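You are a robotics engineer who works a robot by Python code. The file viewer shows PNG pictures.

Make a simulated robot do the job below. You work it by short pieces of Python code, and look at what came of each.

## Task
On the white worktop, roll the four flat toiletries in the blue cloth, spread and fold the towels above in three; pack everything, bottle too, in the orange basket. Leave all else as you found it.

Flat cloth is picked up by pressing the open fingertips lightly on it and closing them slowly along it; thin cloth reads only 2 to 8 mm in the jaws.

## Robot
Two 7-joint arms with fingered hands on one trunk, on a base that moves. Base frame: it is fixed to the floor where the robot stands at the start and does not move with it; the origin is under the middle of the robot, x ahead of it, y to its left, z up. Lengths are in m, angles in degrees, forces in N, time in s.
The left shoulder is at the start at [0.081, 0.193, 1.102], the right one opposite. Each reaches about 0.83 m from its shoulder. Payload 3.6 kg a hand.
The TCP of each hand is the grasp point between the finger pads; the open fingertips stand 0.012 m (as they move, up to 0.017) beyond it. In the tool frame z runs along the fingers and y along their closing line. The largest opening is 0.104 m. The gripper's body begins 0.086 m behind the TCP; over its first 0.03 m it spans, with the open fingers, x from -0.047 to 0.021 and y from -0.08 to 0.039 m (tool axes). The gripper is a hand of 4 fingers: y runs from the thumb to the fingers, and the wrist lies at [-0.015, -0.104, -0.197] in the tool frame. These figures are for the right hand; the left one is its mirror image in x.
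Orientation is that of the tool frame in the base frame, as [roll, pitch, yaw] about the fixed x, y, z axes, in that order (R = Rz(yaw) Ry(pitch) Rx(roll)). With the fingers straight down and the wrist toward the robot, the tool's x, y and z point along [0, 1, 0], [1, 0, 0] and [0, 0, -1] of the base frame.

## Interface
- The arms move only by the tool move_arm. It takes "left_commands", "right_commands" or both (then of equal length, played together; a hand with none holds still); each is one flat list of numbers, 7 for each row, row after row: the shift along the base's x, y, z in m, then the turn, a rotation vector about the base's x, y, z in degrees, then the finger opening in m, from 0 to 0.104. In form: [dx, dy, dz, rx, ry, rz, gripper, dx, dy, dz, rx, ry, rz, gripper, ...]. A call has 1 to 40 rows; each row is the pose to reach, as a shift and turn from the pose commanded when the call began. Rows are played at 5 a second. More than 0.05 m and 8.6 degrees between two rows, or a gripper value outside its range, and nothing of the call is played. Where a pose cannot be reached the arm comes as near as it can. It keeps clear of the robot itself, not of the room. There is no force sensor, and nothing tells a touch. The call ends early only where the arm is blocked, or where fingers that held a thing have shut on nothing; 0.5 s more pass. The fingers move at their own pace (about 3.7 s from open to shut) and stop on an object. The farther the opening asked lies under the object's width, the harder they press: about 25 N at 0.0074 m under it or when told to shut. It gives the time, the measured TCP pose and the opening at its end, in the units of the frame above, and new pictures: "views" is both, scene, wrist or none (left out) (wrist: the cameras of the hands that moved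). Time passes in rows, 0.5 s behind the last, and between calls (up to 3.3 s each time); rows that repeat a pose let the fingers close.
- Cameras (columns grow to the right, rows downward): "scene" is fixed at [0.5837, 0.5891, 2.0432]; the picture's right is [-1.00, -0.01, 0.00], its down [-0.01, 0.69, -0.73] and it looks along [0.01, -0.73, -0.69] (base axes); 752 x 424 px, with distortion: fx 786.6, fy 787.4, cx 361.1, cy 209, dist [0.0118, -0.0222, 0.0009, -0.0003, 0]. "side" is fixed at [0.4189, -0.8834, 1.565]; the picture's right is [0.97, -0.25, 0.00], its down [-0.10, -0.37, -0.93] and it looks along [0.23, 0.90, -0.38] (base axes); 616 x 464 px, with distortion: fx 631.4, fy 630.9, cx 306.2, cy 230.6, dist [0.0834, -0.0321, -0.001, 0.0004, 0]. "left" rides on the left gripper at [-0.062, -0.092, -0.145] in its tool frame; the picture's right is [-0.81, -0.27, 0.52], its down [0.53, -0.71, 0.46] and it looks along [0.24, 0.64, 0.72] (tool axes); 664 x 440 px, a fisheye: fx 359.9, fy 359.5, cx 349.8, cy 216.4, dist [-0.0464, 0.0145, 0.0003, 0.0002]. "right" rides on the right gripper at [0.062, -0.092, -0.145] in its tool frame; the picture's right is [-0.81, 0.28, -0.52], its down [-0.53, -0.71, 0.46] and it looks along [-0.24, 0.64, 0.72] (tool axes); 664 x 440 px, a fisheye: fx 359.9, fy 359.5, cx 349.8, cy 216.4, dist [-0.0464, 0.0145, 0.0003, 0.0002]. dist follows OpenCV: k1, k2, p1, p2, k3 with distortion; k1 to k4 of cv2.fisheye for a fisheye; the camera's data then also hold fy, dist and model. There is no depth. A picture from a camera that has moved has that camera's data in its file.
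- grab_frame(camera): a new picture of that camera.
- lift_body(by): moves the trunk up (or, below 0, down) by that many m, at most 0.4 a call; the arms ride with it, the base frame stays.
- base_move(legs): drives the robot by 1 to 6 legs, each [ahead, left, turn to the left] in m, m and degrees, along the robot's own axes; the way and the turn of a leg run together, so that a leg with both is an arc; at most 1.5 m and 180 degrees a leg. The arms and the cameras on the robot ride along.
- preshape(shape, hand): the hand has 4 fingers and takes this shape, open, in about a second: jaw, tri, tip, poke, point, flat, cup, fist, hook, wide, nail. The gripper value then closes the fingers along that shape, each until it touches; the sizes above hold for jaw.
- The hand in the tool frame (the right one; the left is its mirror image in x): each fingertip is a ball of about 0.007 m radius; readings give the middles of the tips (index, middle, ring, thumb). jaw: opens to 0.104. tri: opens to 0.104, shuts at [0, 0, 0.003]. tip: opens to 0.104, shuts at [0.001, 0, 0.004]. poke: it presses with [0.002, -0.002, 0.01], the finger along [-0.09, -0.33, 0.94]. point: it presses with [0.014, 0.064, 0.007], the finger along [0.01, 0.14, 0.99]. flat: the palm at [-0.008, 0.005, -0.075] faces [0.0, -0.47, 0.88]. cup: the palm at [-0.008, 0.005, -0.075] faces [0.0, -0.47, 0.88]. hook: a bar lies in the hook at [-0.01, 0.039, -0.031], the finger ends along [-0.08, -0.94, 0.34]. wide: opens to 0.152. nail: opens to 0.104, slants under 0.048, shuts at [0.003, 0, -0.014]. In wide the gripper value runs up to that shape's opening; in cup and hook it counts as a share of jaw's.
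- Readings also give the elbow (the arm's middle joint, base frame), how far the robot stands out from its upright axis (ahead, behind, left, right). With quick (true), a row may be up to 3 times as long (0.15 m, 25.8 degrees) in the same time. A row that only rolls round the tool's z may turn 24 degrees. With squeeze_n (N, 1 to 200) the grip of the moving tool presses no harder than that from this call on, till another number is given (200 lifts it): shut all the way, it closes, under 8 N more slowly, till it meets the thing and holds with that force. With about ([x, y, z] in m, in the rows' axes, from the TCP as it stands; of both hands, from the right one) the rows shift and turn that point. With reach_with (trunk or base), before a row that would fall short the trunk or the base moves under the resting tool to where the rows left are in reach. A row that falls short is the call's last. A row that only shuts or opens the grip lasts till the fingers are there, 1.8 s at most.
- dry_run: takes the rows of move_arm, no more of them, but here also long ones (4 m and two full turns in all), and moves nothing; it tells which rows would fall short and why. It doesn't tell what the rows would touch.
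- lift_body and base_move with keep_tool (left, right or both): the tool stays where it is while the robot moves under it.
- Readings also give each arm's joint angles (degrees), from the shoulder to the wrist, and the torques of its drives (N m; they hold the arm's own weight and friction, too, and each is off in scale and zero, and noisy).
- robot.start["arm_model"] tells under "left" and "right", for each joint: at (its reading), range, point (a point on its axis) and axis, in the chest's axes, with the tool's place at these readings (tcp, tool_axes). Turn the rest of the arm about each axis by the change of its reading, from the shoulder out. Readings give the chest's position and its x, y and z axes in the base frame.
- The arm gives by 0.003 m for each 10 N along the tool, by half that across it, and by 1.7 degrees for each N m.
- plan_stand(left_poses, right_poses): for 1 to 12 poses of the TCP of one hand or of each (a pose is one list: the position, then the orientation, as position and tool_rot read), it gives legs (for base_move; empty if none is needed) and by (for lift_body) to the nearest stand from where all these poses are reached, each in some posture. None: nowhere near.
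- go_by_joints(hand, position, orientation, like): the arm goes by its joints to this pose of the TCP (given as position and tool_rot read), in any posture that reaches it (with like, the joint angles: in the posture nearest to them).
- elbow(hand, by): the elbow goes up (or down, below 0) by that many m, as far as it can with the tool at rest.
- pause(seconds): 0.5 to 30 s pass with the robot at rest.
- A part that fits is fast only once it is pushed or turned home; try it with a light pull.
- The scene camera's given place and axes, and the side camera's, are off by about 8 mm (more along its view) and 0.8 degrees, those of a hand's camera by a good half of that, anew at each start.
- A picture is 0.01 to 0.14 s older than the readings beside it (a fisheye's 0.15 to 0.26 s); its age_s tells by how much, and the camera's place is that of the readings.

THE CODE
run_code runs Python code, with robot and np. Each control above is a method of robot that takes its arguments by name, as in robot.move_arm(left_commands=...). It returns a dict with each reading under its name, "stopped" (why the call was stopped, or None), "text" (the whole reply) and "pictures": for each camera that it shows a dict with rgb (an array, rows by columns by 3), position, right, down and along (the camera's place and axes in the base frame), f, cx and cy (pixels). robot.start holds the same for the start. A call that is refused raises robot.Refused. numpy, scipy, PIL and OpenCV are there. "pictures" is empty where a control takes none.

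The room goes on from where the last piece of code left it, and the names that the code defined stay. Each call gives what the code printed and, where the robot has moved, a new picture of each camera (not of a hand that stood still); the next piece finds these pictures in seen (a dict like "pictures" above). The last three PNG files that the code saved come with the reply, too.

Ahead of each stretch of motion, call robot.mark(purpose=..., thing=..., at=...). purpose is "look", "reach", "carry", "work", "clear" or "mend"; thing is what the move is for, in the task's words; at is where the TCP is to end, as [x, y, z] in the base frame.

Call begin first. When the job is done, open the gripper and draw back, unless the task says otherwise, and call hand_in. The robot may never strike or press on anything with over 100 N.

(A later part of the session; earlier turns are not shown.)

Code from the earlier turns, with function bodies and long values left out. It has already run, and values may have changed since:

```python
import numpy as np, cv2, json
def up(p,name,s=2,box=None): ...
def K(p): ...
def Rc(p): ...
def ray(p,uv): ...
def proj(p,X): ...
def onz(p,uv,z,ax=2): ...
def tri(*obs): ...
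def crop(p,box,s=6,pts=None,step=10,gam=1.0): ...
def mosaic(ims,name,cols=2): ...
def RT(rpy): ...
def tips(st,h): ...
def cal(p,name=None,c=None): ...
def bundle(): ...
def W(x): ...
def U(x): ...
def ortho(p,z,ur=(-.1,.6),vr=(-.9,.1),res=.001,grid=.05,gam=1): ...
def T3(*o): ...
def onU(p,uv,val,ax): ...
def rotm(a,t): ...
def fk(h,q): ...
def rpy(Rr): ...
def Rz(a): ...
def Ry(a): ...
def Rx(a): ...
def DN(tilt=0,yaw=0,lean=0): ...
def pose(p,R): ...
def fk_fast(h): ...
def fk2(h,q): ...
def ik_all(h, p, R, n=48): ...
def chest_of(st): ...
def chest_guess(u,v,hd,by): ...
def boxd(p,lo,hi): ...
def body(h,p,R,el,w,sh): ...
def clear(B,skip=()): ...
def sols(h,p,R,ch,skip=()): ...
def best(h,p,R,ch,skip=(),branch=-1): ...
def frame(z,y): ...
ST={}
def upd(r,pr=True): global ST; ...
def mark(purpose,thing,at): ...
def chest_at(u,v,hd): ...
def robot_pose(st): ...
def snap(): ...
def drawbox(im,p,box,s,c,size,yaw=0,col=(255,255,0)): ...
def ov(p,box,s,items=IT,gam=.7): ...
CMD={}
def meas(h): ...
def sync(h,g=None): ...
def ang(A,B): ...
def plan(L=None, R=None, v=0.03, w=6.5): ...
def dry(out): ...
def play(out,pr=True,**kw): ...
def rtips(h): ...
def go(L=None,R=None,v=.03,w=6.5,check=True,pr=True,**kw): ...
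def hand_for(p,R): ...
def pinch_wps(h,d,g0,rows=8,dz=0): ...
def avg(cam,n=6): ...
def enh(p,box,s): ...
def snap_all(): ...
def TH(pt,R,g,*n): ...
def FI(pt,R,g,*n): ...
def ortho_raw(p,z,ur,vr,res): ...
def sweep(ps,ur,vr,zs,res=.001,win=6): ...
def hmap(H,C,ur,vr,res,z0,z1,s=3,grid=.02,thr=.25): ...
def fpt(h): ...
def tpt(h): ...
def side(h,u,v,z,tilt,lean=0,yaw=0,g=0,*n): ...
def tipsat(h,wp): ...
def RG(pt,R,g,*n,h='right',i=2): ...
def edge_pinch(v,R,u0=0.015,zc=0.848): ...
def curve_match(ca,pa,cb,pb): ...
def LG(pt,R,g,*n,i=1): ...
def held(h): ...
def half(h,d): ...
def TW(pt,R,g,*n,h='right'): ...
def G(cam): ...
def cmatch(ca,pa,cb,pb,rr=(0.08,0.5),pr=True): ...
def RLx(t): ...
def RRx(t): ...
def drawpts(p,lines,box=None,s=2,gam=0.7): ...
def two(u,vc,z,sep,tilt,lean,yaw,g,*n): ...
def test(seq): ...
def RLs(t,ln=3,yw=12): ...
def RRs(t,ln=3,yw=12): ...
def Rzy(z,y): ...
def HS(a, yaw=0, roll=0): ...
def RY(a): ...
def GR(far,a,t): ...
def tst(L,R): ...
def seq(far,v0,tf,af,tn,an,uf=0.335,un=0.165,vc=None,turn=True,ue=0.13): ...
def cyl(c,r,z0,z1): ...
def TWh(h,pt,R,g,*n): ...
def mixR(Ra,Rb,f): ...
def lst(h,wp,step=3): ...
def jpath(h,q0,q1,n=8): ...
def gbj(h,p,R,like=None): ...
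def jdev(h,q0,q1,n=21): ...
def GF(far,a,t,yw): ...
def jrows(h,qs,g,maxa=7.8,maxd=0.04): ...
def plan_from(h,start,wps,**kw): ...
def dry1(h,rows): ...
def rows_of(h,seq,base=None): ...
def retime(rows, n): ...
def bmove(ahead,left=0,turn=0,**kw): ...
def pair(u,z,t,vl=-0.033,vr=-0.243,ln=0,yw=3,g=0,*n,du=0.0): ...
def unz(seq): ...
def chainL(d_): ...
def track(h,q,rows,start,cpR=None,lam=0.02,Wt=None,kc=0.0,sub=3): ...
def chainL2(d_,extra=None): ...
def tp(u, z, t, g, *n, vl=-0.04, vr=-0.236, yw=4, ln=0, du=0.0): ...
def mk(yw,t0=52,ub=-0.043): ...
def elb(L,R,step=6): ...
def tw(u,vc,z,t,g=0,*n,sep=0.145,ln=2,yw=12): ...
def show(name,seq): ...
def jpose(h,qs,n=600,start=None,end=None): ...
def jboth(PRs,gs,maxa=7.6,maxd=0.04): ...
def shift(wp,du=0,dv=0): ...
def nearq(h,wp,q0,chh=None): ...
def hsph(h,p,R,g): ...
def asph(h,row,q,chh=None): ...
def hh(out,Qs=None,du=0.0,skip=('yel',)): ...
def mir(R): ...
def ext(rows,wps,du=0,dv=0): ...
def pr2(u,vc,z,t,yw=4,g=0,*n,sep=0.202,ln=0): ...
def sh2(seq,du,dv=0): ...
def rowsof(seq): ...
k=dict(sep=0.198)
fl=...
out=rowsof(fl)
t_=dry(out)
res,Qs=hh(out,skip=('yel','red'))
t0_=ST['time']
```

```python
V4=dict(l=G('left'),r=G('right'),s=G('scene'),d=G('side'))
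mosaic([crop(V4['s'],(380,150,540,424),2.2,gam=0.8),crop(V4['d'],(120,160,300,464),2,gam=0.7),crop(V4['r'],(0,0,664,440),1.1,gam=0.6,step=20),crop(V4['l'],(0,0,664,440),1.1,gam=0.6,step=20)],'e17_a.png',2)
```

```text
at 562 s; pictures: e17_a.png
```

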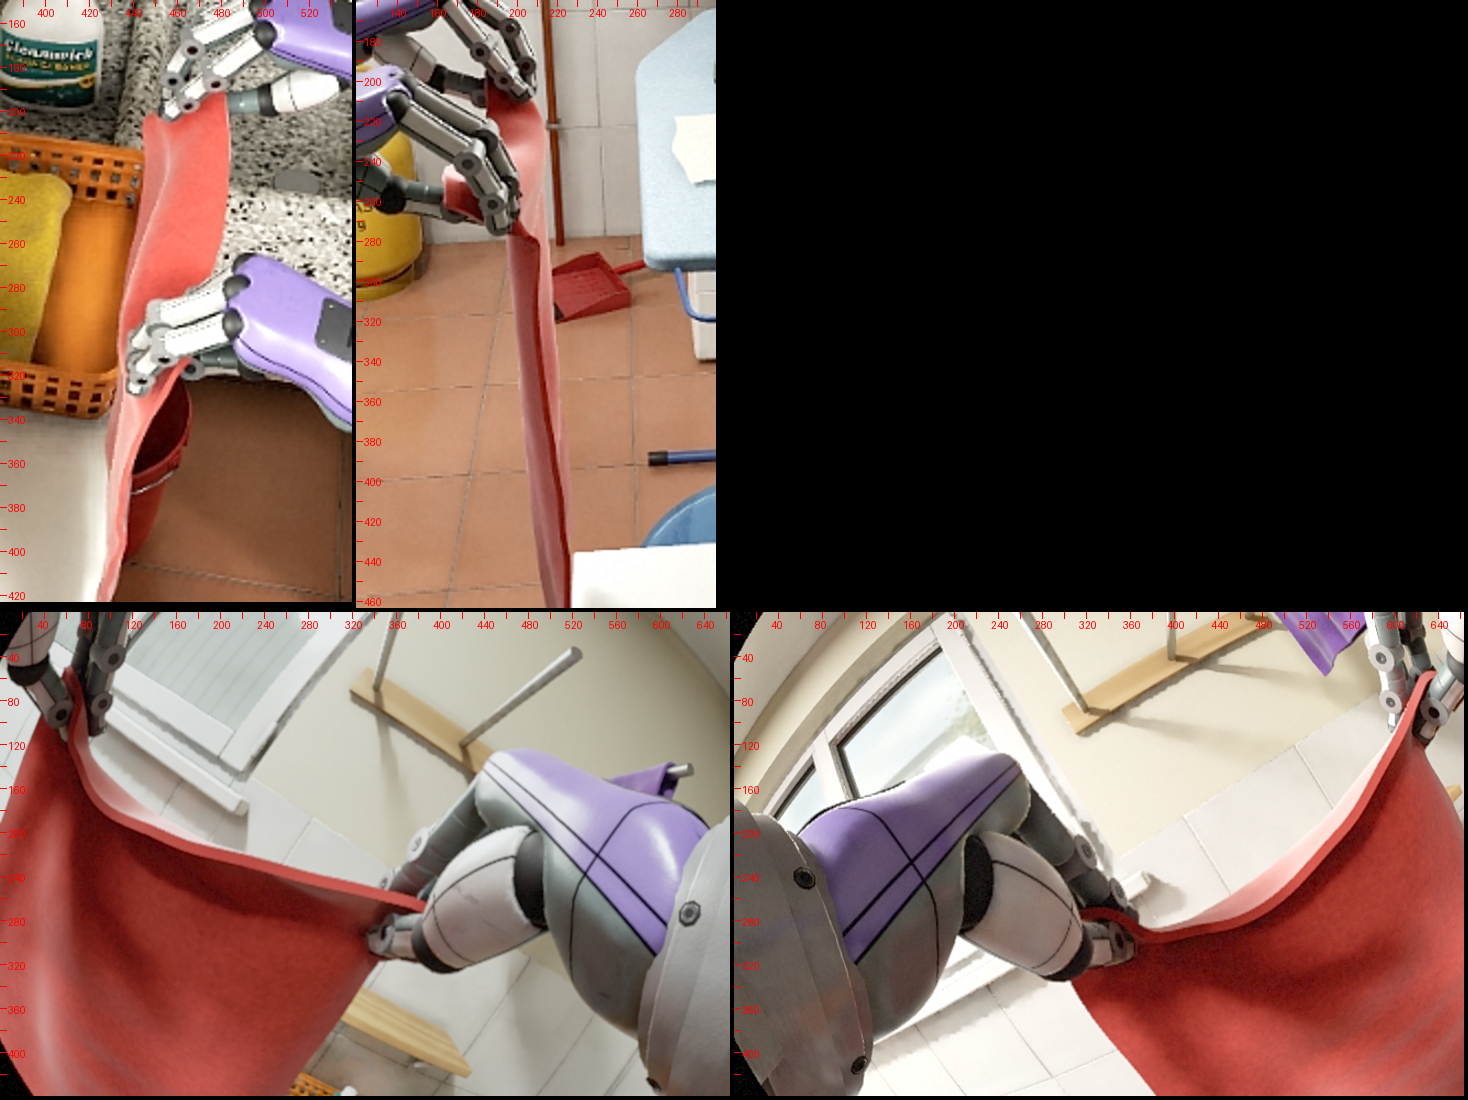

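```python
print('right edge',[onU(V4['r'],a,-0.008,0).round(3).tolist() for a in [(325,315),(290,370),(243,438)]])
print('left edge',[onU(V4['l'],a,-0.008,0).round(3).tolist() for a in [(310,340),(340,390),(378,438)]])
print('left edge from right cam',[onU(V4['r'],a,-0.008,0).round(3).tolist() for a in [(30,110),(12,150)]])
print('right edge from left cam',[onU(V4['l'],a,-0.008,0).round(3).tolist() for a in [(635,125),(660,180)]])
print('scene right edge',T3((V4['s'],(445,203)),(V4['d'],(210,279))))
print(rtips('left').round(3),rtips('right').round(3))
```

```text
right edge [[-0.008, -0.236, 1.251], [-0.008, -0.237, 1.213], [-0.008, -0.237, 1.152]]
left edge [[-0.008, -0.004, 1.256], [-0.008, -0.001, 1.221], [-0.008, -0.002, 1.179]]
left edge from right cam [[-0.008, 0.01, 1.244], [-0.008, 0.008, 1.213]]
right edge from left cam [[-0.008, -0.246, 1.253], [-0.008, -0.245, 1.213]]
scene right edge (array([ 0.0029, -0.246 ,  1.2558]), array([0.0006, 0.0006]))
[[-0.016 -0.047  1.274]
 [-0.016 -0.029  1.272]
 [-0.017 -0.013  1.274]
 [-0.023 -0.039  1.265]] [[-0.013 -0.231  1.277]
 [-0.014 -0.249  1.276]
 [-0.017 -0.267  1.274]
 [-0.021 -0.24   1.27 ]]
at 562 s; pictures: none, as the robot has not moved
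```

```python
VC=-0.145; k=dict(sep=0.200)
d2=[pr2(-0.036,VC,1.20,49,8,**k),pr2(-0.034,VC,1.08,38,6,**k),pr2(-0.018,VC,0.925,30,4,**k)]
lay=[pr2(0.29,VC,0.885,16,3,**k),pr2(0.345,VC,0.864,5,3,**k),pr2(0.356,VC,0.857,4,3,**k)]
print(tst(*unz(d2+sh2(lay,-0.263))))
mark('work','red towel',(0.356,-0.245,0.857))
go(*unz(d2))
V4=dict(l=G('left'),r=G('right'),s=G('scene'),d=G('side'))
```

```text
every row is in reach 
left joints allow a turn about the tool's z of : [90.0, -140.0]
right joints allow a turn about the tool's z of : [90.0, -290.0]
left [-0.0192 -0.0448  0.925 ] z [ 0.5  -0.03 -0.87] y [ 0.86 -0.06  0.5 ] open 0.0 q [63, 47, -78, 115, -15, -63, 87] el [-0.34  0.24  1.1 ]
right [-0.0189 -0.2451  0.9246] z [ 0.5   0.03 -0.87] y [0.86 0.06 0.5 ] open 0.0 q [35, 25, -42, 112, -18, -58, 52] el [-0.41 -0.47  0.99]
at 568 s; pictures: scene, right, left, side
```

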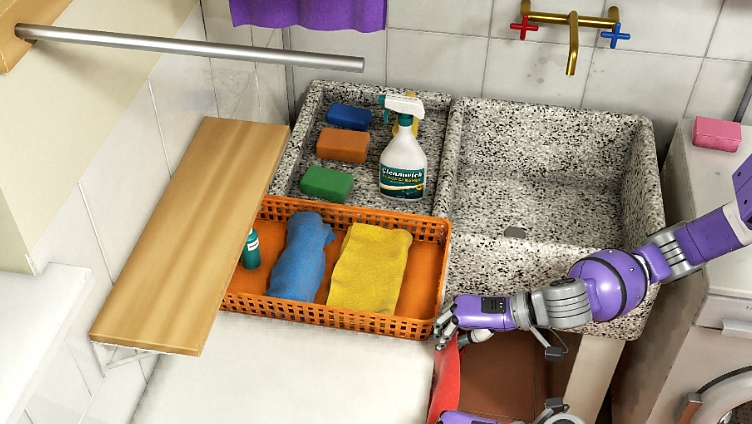

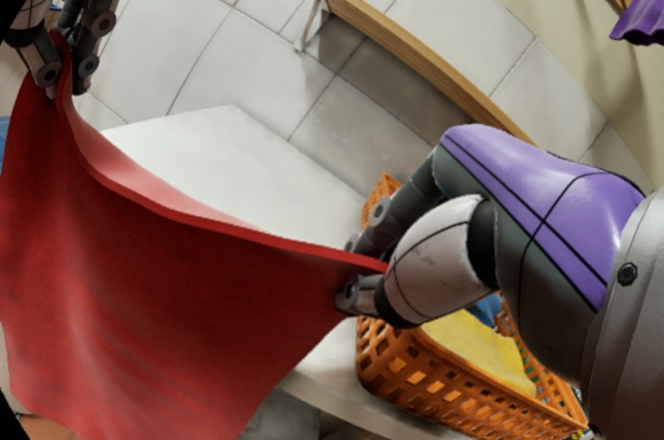

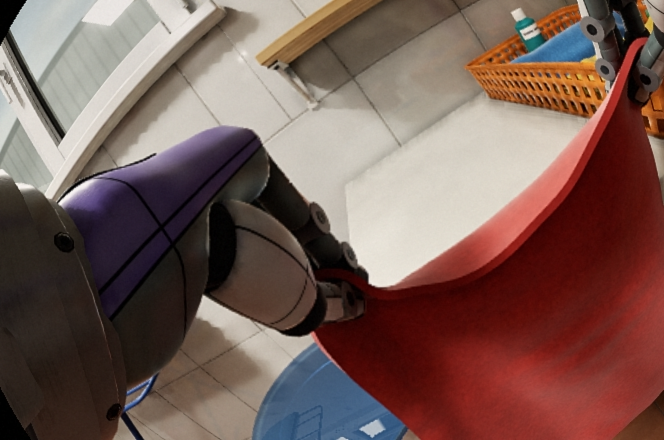

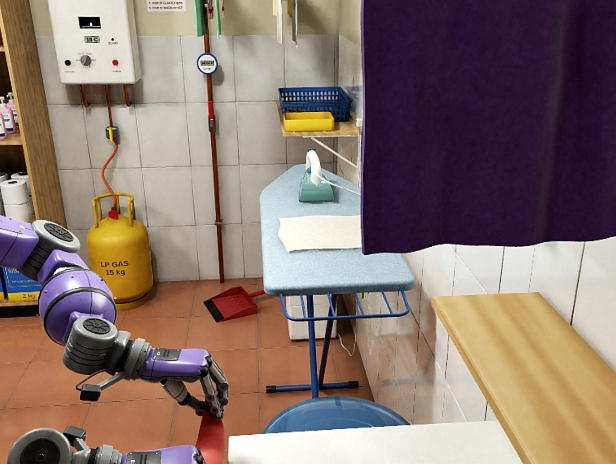

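```python
r=bmove(0.259,0.003)
for h in ('left','right'): CMD[h][0]=CMD[h][0]+np.array([-0.002,0,0])
go(*unz(lay[:2]))
for h in ('left','right'): print(h,(meas(h)[0]-CMD[h][0]).round(4))
ps=G('scene'); pd=G('side'); pl=G('left'); pr_=G('right')
mosaic([ortho(ps,0.845,(-0.1,0.45),(-0.4,0.05),0.0008,gam=0.8),crop(pd,(150,380,500,464),2.5)],'e18_a.png',2)
```

```text
left [ 0.2463 -0.0436  0.9248] z [ 0.5  -0.03 -0.87] y [ 0.86 -0.06  0.5 ] open 0.0 q [63, 47, -78, 115, -15, -63, 87] el [-0.07  0.24  1.1 ]
right [ 0.247  -0.2434  0.9251] z [ 0.5   0.03 -0.87] y [0.86 0.06 0.5 ] open 0.0 q [35, 25, -42, 112, -18, -58, 52] el [-0.14 -0.47  0.99]
base [-0.2872 -0.1616] -10.4
left joints allow a turn about the tool's z of : [30.0, -80.0]
right joints allow a turn about the tool's z of : [70.0, -70.0]
left [ 0.3469 -0.0449  0.8643] z [ 0.09 -0.   -1.  ] y [ 0.99 -0.05  0.09] open 0.0 q [80, 30, -82, 74, 32, -50, 59] el [0.01 0.16 1.13]
right [ 0.3471 -0.2449  0.8634] z [ 0.09  0.   -1.  ] y [0.99 0.05 0.09] open 0.0 q [60, 13, -43, 71, 13, -60, 35] el [-0.02 -0.41  1.04]
left [0.0019 0.0001 0.0003]
right [ 0.0021  0.0001 -0.0006]
at 574 s; pictures: scene, right, left, side, e18_a.png
```

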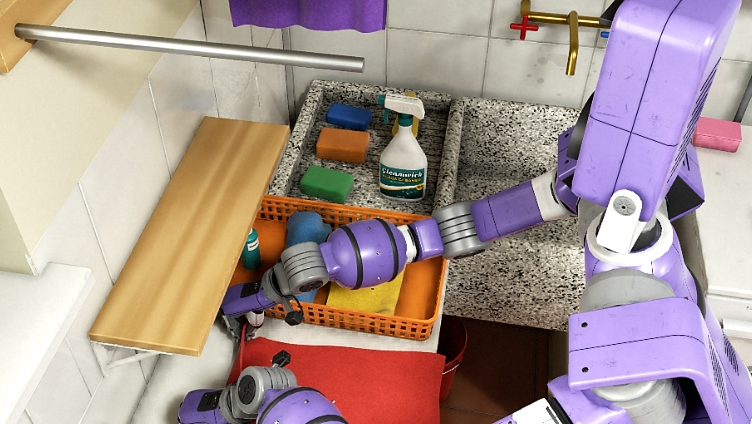

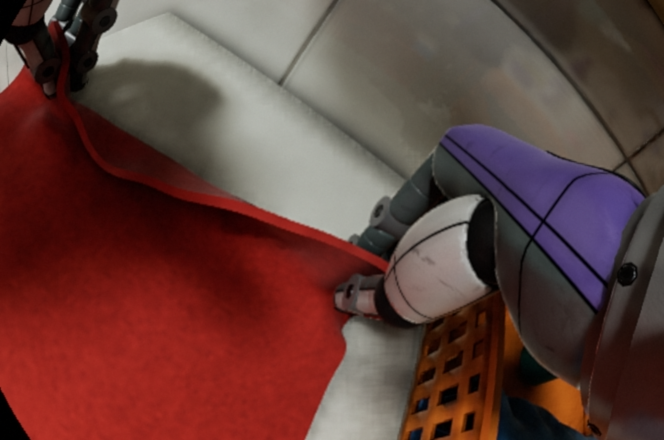

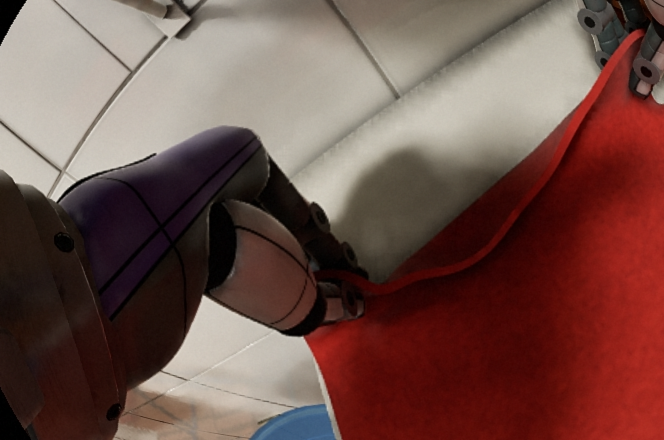

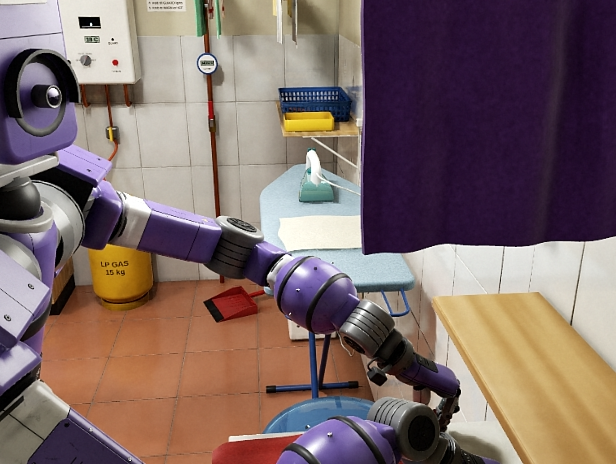

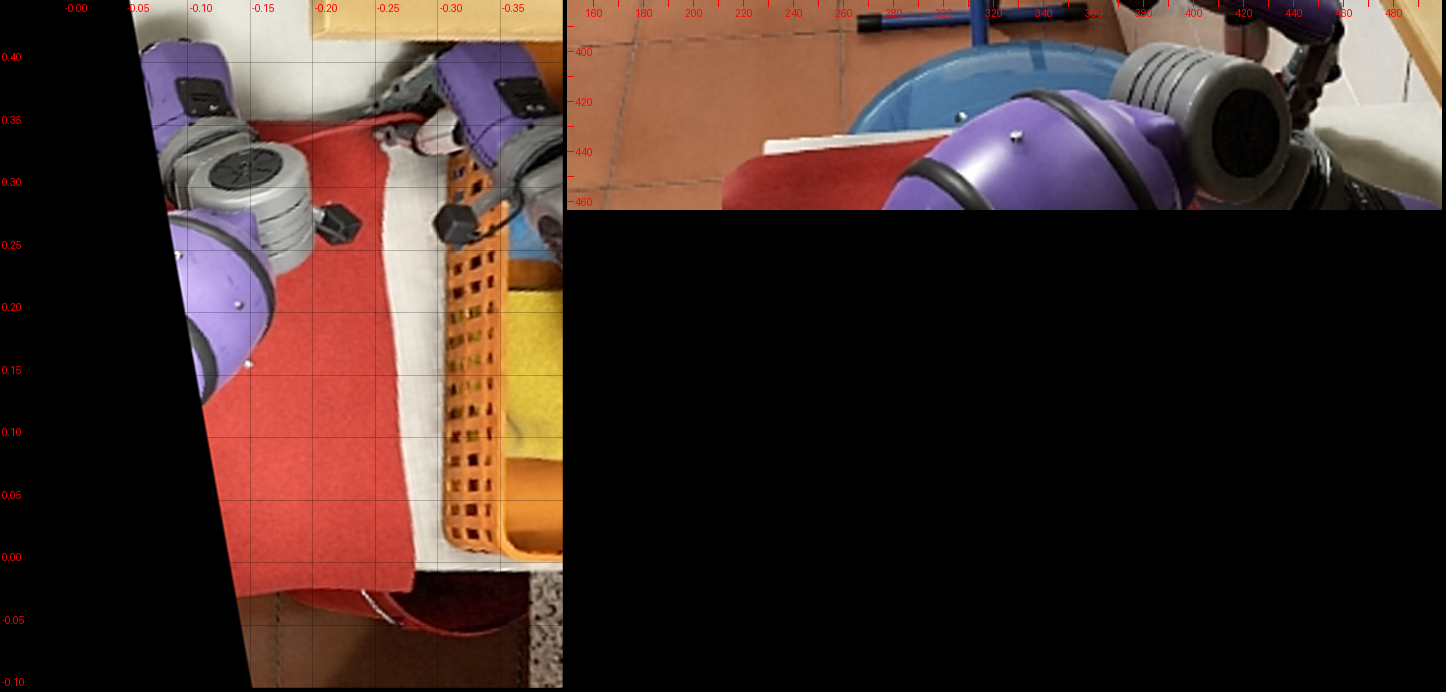

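```python
for h in ('left','right'): CMD[h][0]=CMD[h][0]+np.array([0.002,0,0])
def pr3(u,z,t,vl,vr,lnr=0,yw=4,g=0,*n,du=0): return (side('left',u+du,vl,z,t,0,yw,g,*n),side('right',u-du,vr,z,t,lnr,yw,g,*n))
dn=[pr3(0.350,0.856,3,-0.045,-0.245,0,3,0,2)]
ff=[pr3(0.336,.895,12,-0.045,-0.245),pr3(0.292,.928,24,-0.047,-0.247,-2),pr3(0.238,.938,34,-0.050,-0.250,-4),pr3(0.19,.922,42,-0.052,-0.251,-6,2),pr3(0.158,.89,45,-0.052,-0.250,-7,0),pr3(0.144,.864,45,-0.052,-0.250,-7,0)]
P_,r_=hsph('right',*ff[-1][1][:3]); print((boxd(P_,[0.0,-0.30,0.84],[0.455,-0.29,0.90])-r_).round(3))
print(tst(*unz(dn+ff)))
go(*unz(dn),pr=False)
mark('work','red towel',(0.144,-0.25,0.864))
go(*unz(ff),v=0.026)
print(held('left'),held('right'))
ps=G('scene'); pd=G('side'); pl=G('left'); pr_=G('right')
mosaic([ortho(ps,0.85,(-0.1,0.35),(-0.4,0.05),0.0007,gam=0.8),crop(pd,(150,380,500,464),2.5)],'e19_a.png',2)
```

```text
[0.04  0.012 0.099 0.084 0.007 0.009 0.017 0.038 0.004 0.014 0.049 0.037
 0.004 0.021 0.032 0.032 0.029 0.029]
every row is in reach 
left joints allow a turn about the tool's z of : [30.0, -70.0]
right joints allow a turn about the tool's z of : [60.0, -60.0]
left joints allow a turn about the tool's z of : [300.0, -160.0]
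right joints allow a turn about the tool's z of : [40.0, -300.0]
left [ 0.1437 -0.0522  0.8643] z [ 0.71 -0.   -0.7 ] y [ 0.7  -0.    0.71] open 0.0 q [43, 44, -86, 114, -58, -77, 106] el [-0.14  0.22  1.04]
right [ 0.1438 -0.2497  0.8642] z [ 0.71 -0.12 -0.7 ] y [ 0.7  -0.    0.71] open 0.0 q [12, 23, -48, 110, -71, -56, 82] el [-0.26 -0.46  0.96]
0.0106 0.0101
at 578 s; pictures: scene, right, left, side, e19_a.png
```

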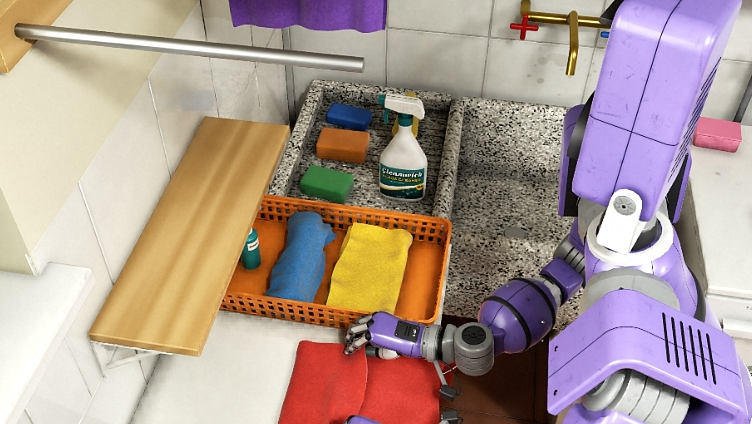

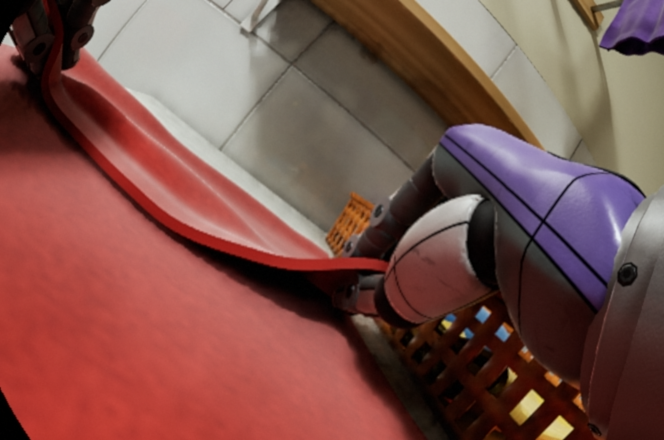

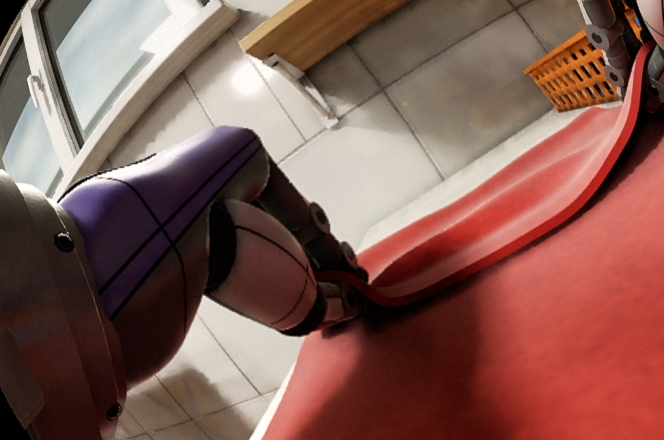

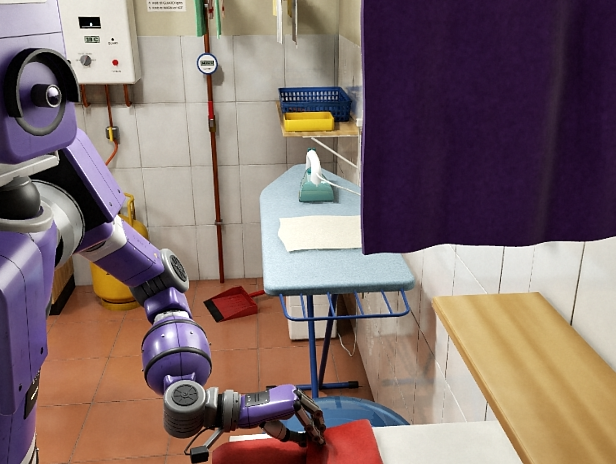

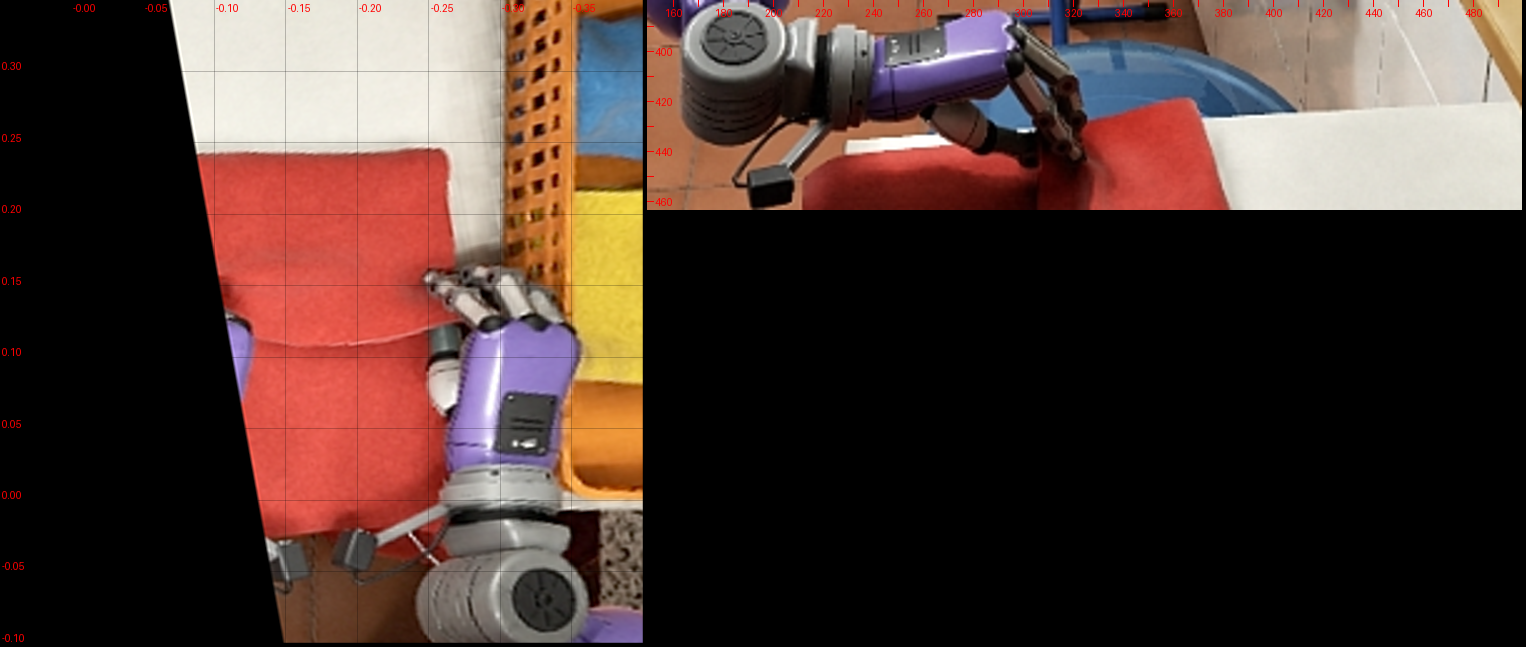

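```python
print(rtips('left')[3].round(4),rtips('right')[3].round(4))
def tp2(u,z,t,g,*n,vl=-0.05,vr=-0.245,yw=4,lnr=0,du=0.0):
    return (TWh('left',(u+du,vl,z),DN(t,-yw,0),g,*n), TWh('right',(u-du,vr,z),DN(t,yw,lnr),g,*n))
rel=[tp2(0.141,0.859,45,0.024,4,vl=-0.052,vr=-0.249,yw=0,lnr=-7),tp2(0.105,0.860,45,0.032,2,vl=-0.052,vr=-0.247,yw=1,lnr=-6)]
app=[tp2(0.04,0.872,48,0.04,vl=-0.051,vr=-0.244,yw=8,lnr=-2),tp2(-0.043,0.868,55,0.04,vl=-0.05,vr=-0.246,yw=14)]
kw=dict(vl=-0.05,vr=-0.246,yw=14); t0=55
pin=[tp2(-0.042,0.836,t0,0.04,2,**kw),tp2(-0.034,0.820,t0,0.04,2,**kw),tp2(-0.016,0.820,t0,0.038,2,**kw),tp2(-0.015,0.833,t0,0.018,3,**kw),tp2(-0.0135,0.841,t0,0.006,3,**kw),tp2(-0.011,0.846,t0,0,2,**kw),tp2(-0.011,0.846,t0,0,2,**kw)]
t_=tst(*unz(rel+app+pin)); print(t_)
out=plan(*unz(rel+app+pin)); res,Qs=hh(out,skip=('yel','red','table','basket'))
print([[float(x) if not isinstance(x,str) else x for x in r_] for r_ in res[::4]])
assert 'every row' in t_
mark('clear','red towel',(0.12,-0.247,0.875))
go(*unz(rel),pr=False)
mark('reach','red towel',(-0.03,-0.243,0.89))
go(*unz(app))
ps=G('scene'); pd=G('side'); pl=G('left'); pr_=G('right')
mosaic([ortho(ps,0.85,(-0.1,0.35),(-0.4,0.05),0.0007,gam=0.8),crop(pd,(150,380,420,464),2.5),crop(pl,(320,300,470,430),4,gam=0.6),crop(pr_,(10,130,150,280),4,gam=0.6),crop(pl,(560,130,664,270),4,gam=0.6),crop(pr_,(220,320,390,430),4,gam=0.6)],'e20_a.png',2)
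```

```text
[ 0.1398 -0.0515  0.8554] [ 0.1421 -0.2507  0.8585]
every row is in reach 
[[0.0, 0.009, 0.241, 'shelf', 0.075, 'sink'], [4.0, 0.01, 0.229, 'shelf', 0.074, 'sink'], [8.0, 0.062, 0.289, 'shelf', 0.079, 'sink'], [12.0, 0.108, 0.377, 'shelf', 0.086, 'sink'], [16.0, 0.108, 0.378, 'shelf', 0.074, 'sink'], [20.0, 0.111, 0.379, 'shelf', 0.075, 'sink'], [24.0, 0.114, 0.382, 'shelf', 0.076, 'sink']]
left joints allow a turn about the tool's z of : [290.0, -140.0]
right joints allow a turn about the tool's z of : [40.0, -300.0]
left joints allow a turn about the tool's z of : [90.0, -10.0]
right joints allow a turn about the tool's z of : [0.0, -70.0]
left [-0.03   -0.0536  0.8937] z [ 0.79 -0.2  -0.58] y [ 0.56 -0.14  0.82] open 0.0406 q [29, 55, -103, 123, -94, -85, 113] el [-0.21  0.27  1.06]
right [-0.03   -0.2428  0.8937] z [ 0.8   0.19 -0.57] y [0.56 0.14 0.82] open 0.0386 q [-6, 46, -61, 122, -106, -59, 112] el [-0.33 -0.56  1.04]
at 581 s; pictures: scene, right, left, side, e20_a.png
```

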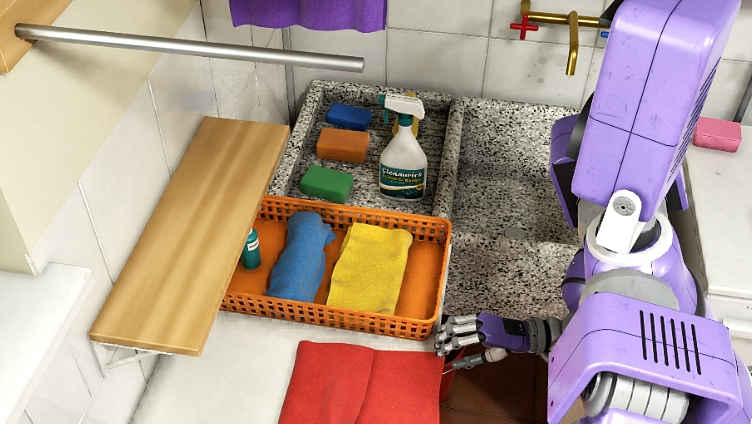

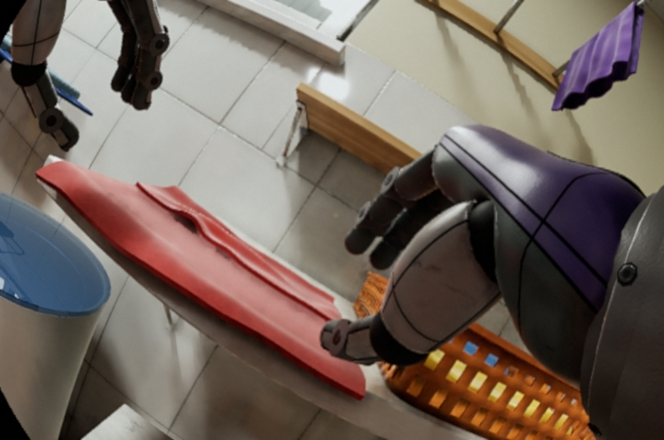

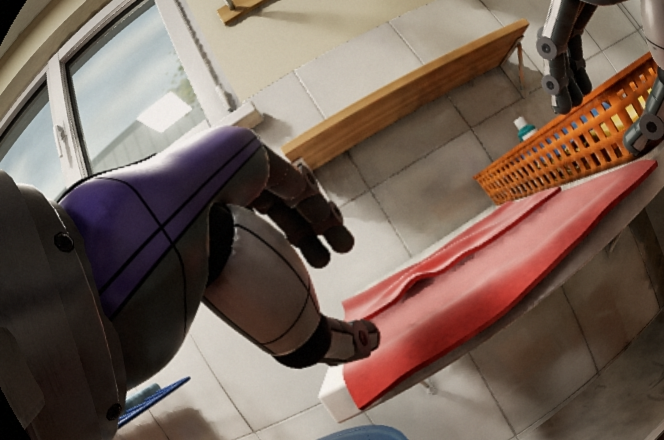

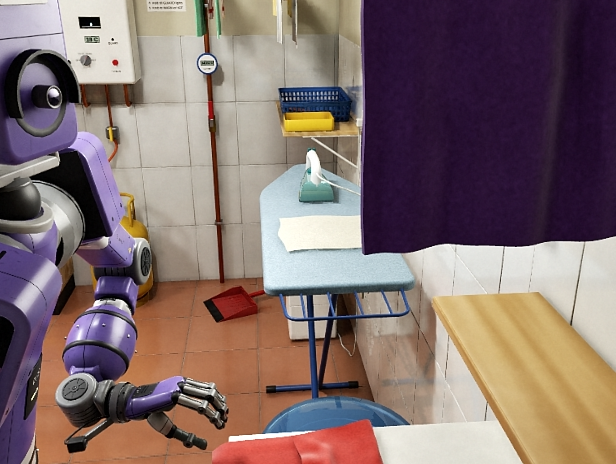

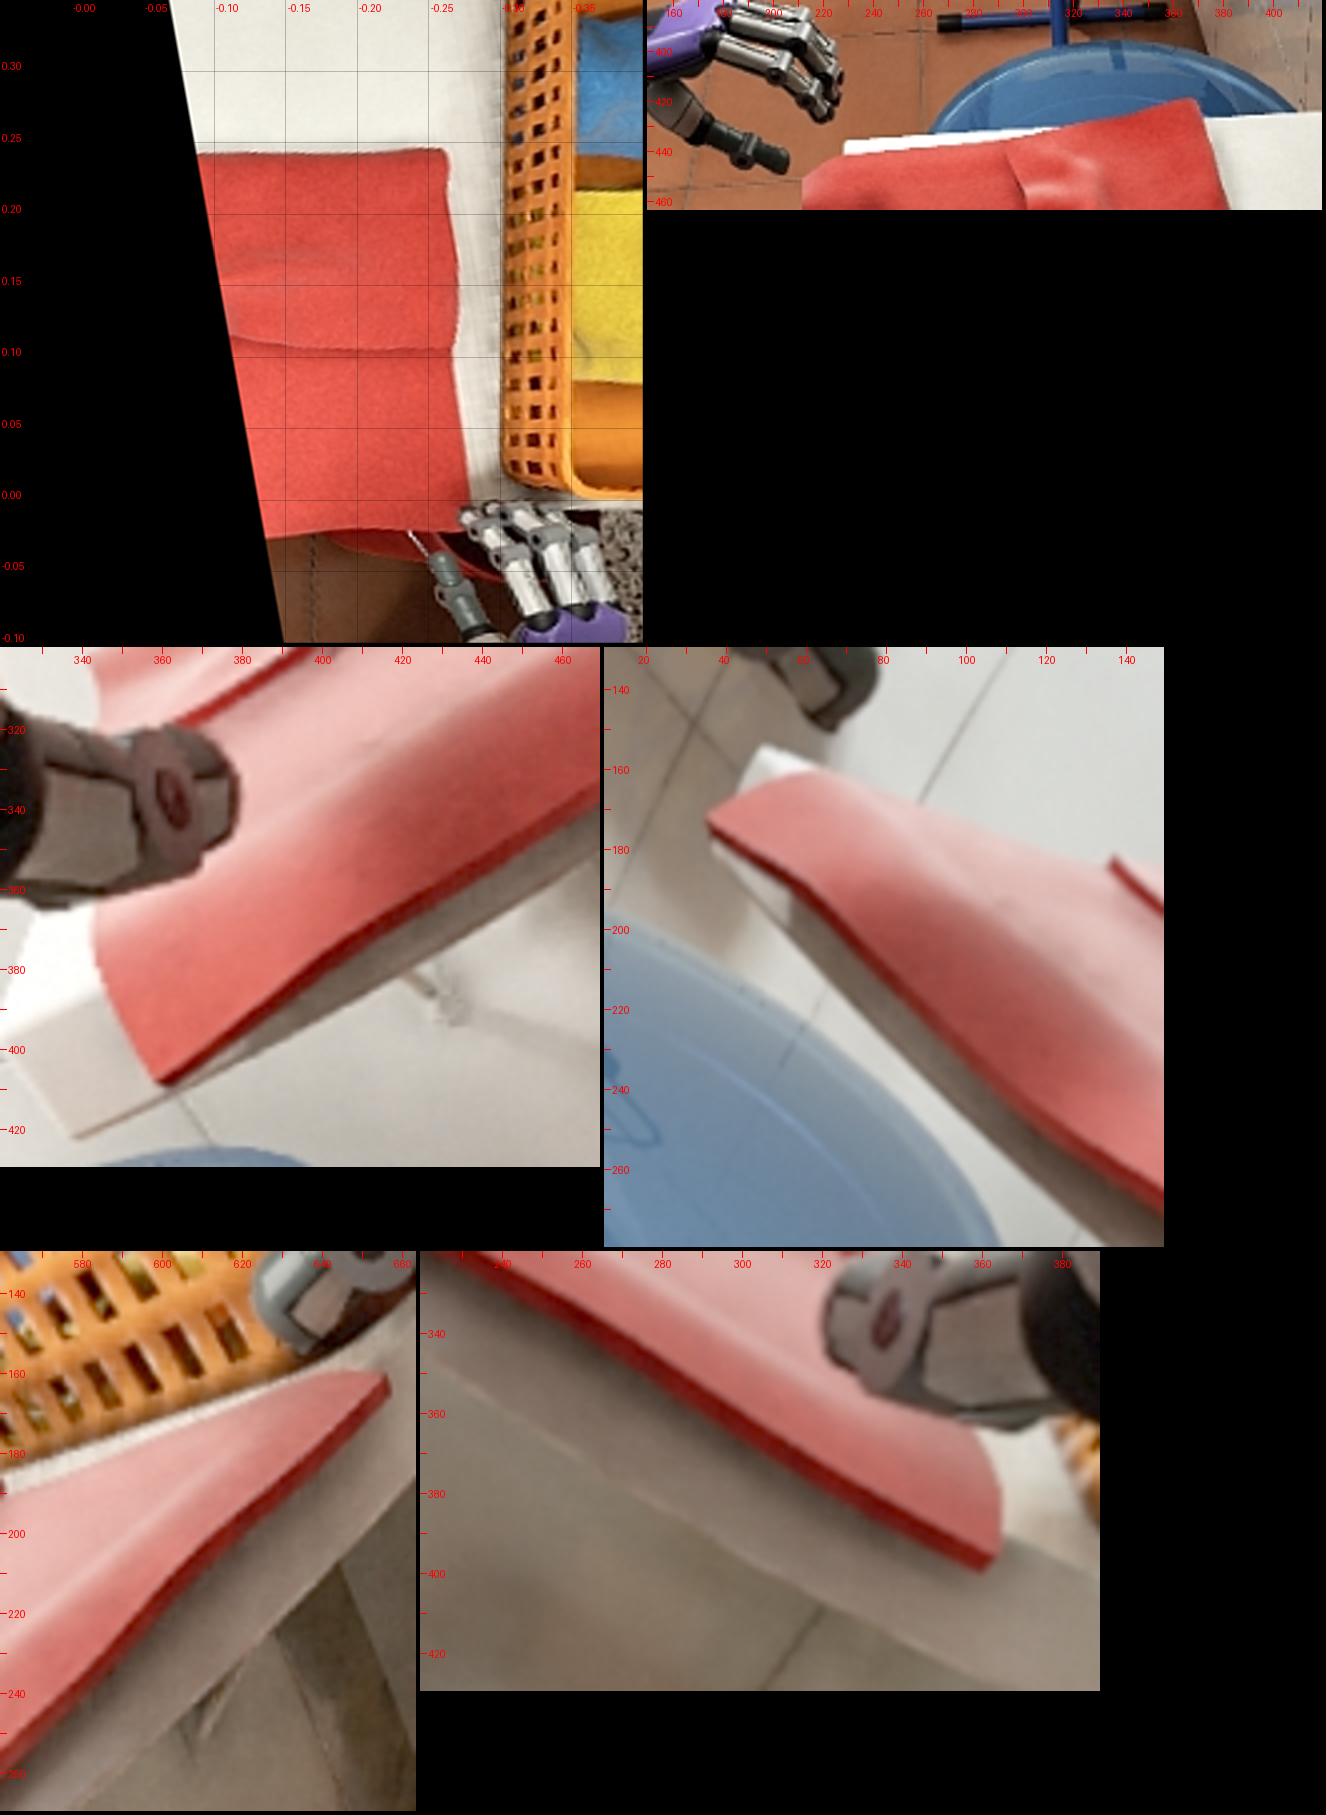

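```python
print('L corner',T3((pl,(359.5,407)),(pr_,(35.5,174.5)))); print('R corner',T3((pl,(656,163)),(pr_,(361,398))))
def tpx(ul,zl,ur,zr,t,g,*n,vl=-0.05,vr=-0.249,yw=14):
    return (TWh('left',(ul,vl,zl),DN(t,-yw,0),g,*n), TWh('right',(ur,vr,zr),DN(t,yw,0),g,*n))
pin=[tpx(-0.043,0.836,-0.038,0.836,55,0.04,2),tpx(-0.036,0.818,-0.031,0.822,55,0.04,2),tpx(-0.016,0.819,-0.0155,0.822,55,0.038,2),tpx(-0.015,0.833,-0.0138,0.836,55,0.02,3),
     tpx(-0.0135,0.841,-0.0115,0.8435,55,0.008,3),tpx(-0.011,0.846,-0.008,0.848,55,0,2),tpx(-0.011,0.846,-0.008,0.848,55,0,2)]
mark('reach','red towel',(-0.005,-0.249,0.856))
go(*unz(pin),squeeze_n=18)
print(held('left'),held('right'))
pl=G('left'); pr_=G('right')
mosaic([crop(pl,(550,50,664,170),4,gam=0.6),crop(pr_,(300,220,420,350),4,gam=0.6),crop(pr_,(50,60,160,180),4,gam=0.6),crop(pl,(290,220,410,350),4,gam=0.6)],'e21_a.png',2)
```

```text
L corner (array([-0.0311, -0.026 ,  0.8317]), array([0.0011, 0.0011]))
R corner (array([-0.0193, -0.2815,  0.8391]), array([0.0006, 0.0006]))
left joints allow a turn about the tool's z of : [90.0, -60.0]
right joints allow a turn about the tool's z of : [20.0, -70.0]
left [-0.0095 -0.0503  0.8549] z [ 0.8  -0.2  -0.57] y [ 0.55 -0.14  0.82] open 0.0052 q [30, 52, -100, 114, -93, -83, 119] el [-0.2   0.25  1.05]
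right [-0.0081 -0.2483  0.856 ] z [ 0.79  0.2  -0.58] y [0.56 0.14 0.82] open 0.0099 q [-2, 43, -60, 114, -106, -58, 119] el [-0.32 -0.55  1.02]
0.0149 0.0212
at 585 s; pictures: scene, right, left, side, e21_a.png
```

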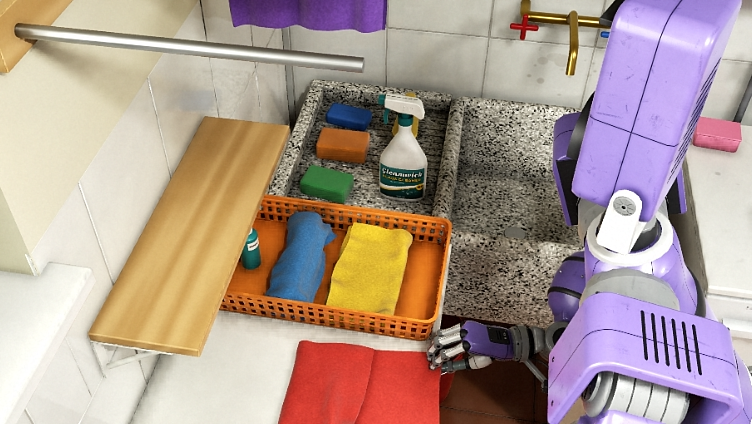

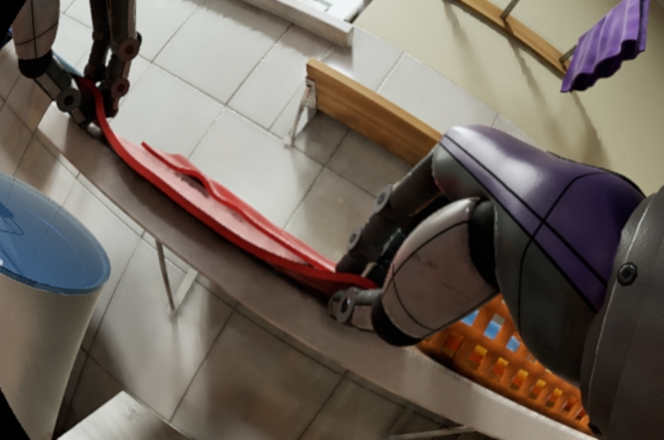

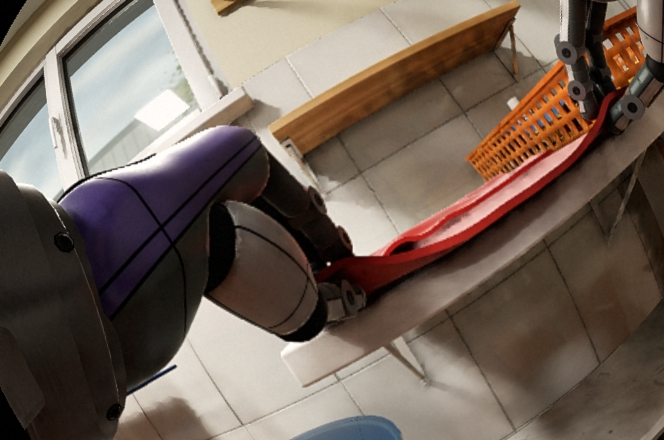

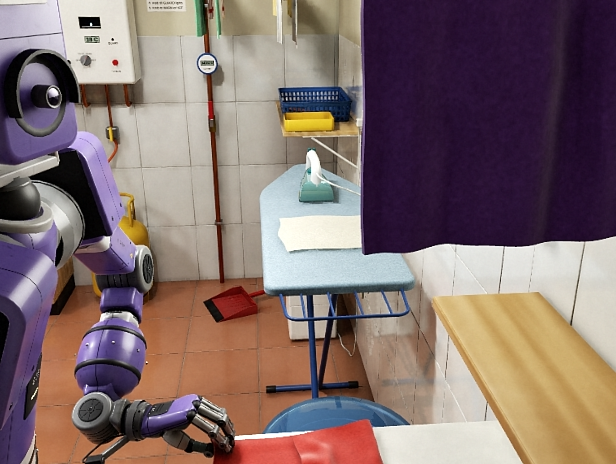

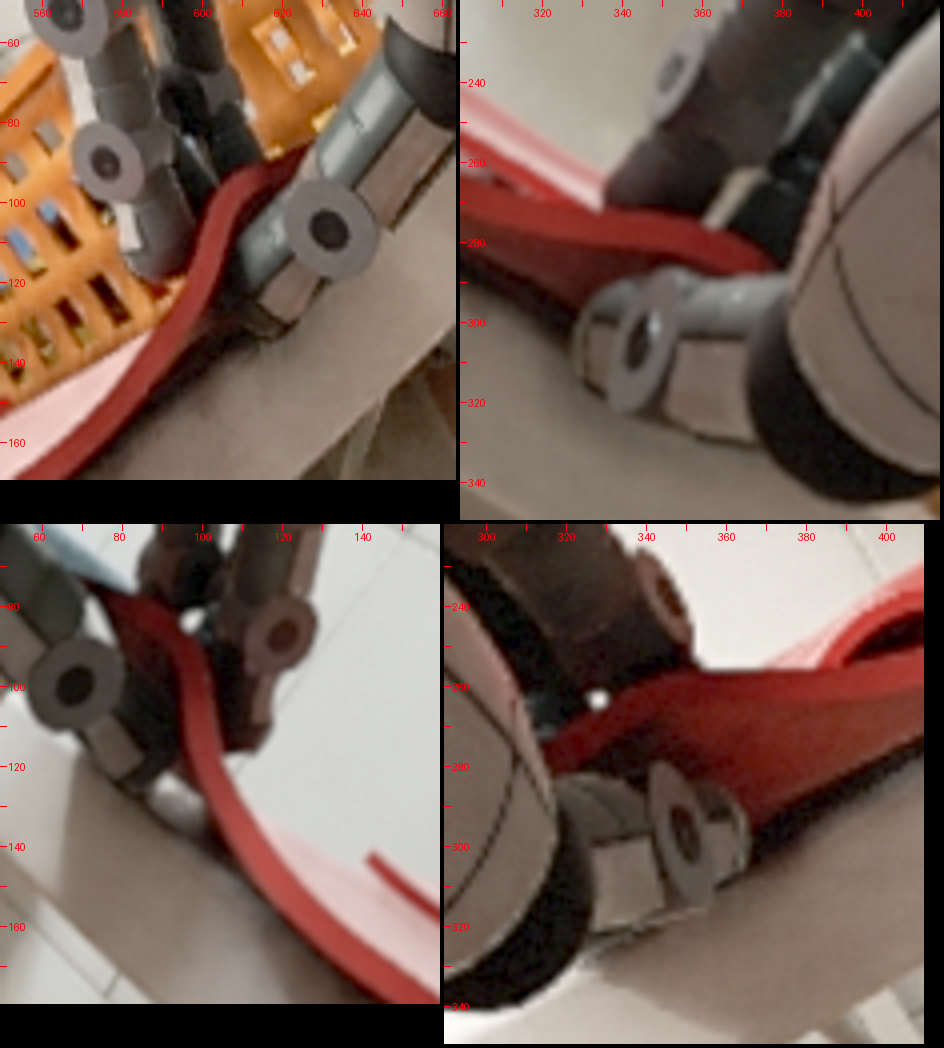

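```python
print(rtips('right').round(4),rtips('left').round(4))
go(*unz([tpx(-0.011,0.853,-0.008,0.855,55,0,2),tpx(-0.011,0.853,-0.008,0.855,55,0,2)]))
print(held('left'),held('right'))
pl=G('left'); pr_=G('right')
mosaic([crop(pl,(550,50,664,170),4,gam=0.6),crop(pr_,(300,220,420,350),4,gam=0.6),crop(pr_,(50,60,160,180),4,gam=0.6),crop(pl,(290,220,410,350),4,gam=0.6)],'e22_a.png',2)
```

```text
[[-0.0031 -0.2406  0.8607]
 [ 0.0018 -0.257   0.8614]
 [ 0.002  -0.2752  0.8618]
 [-0.0137 -0.2488  0.8441]] [[-0.0036 -0.0567  0.8608]
 [-0.0011 -0.0419  0.86  ]
 [-0.     -0.0234  0.8584]
 [-0.012  -0.0501  0.8486]]
left joints allow a turn about the tool's z of : [90.0, -60.0]
right joints allow a turn about the tool's z of : [20.0, -70.0]
left [-0.0086 -0.0501  0.8619] z [ 0.8  -0.2  -0.57] y [ 0.55 -0.14  0.82] open 0.0035 q [31, 52, -102, 115, -92, -84, 118] el [-0.2   0.26  1.05]
right [-0.0054 -0.2489  0.8634] z [ 0.8   0.2  -0.57] y [0.56 0.14 0.82] open 0.0041 q [-2, 44, -60, 115, -106, -58, 118] el [-0.32 -0.55  1.03]
0.0141 0.0149
at 587 s; pictures: scene, right, left, side, e22_a.png
```

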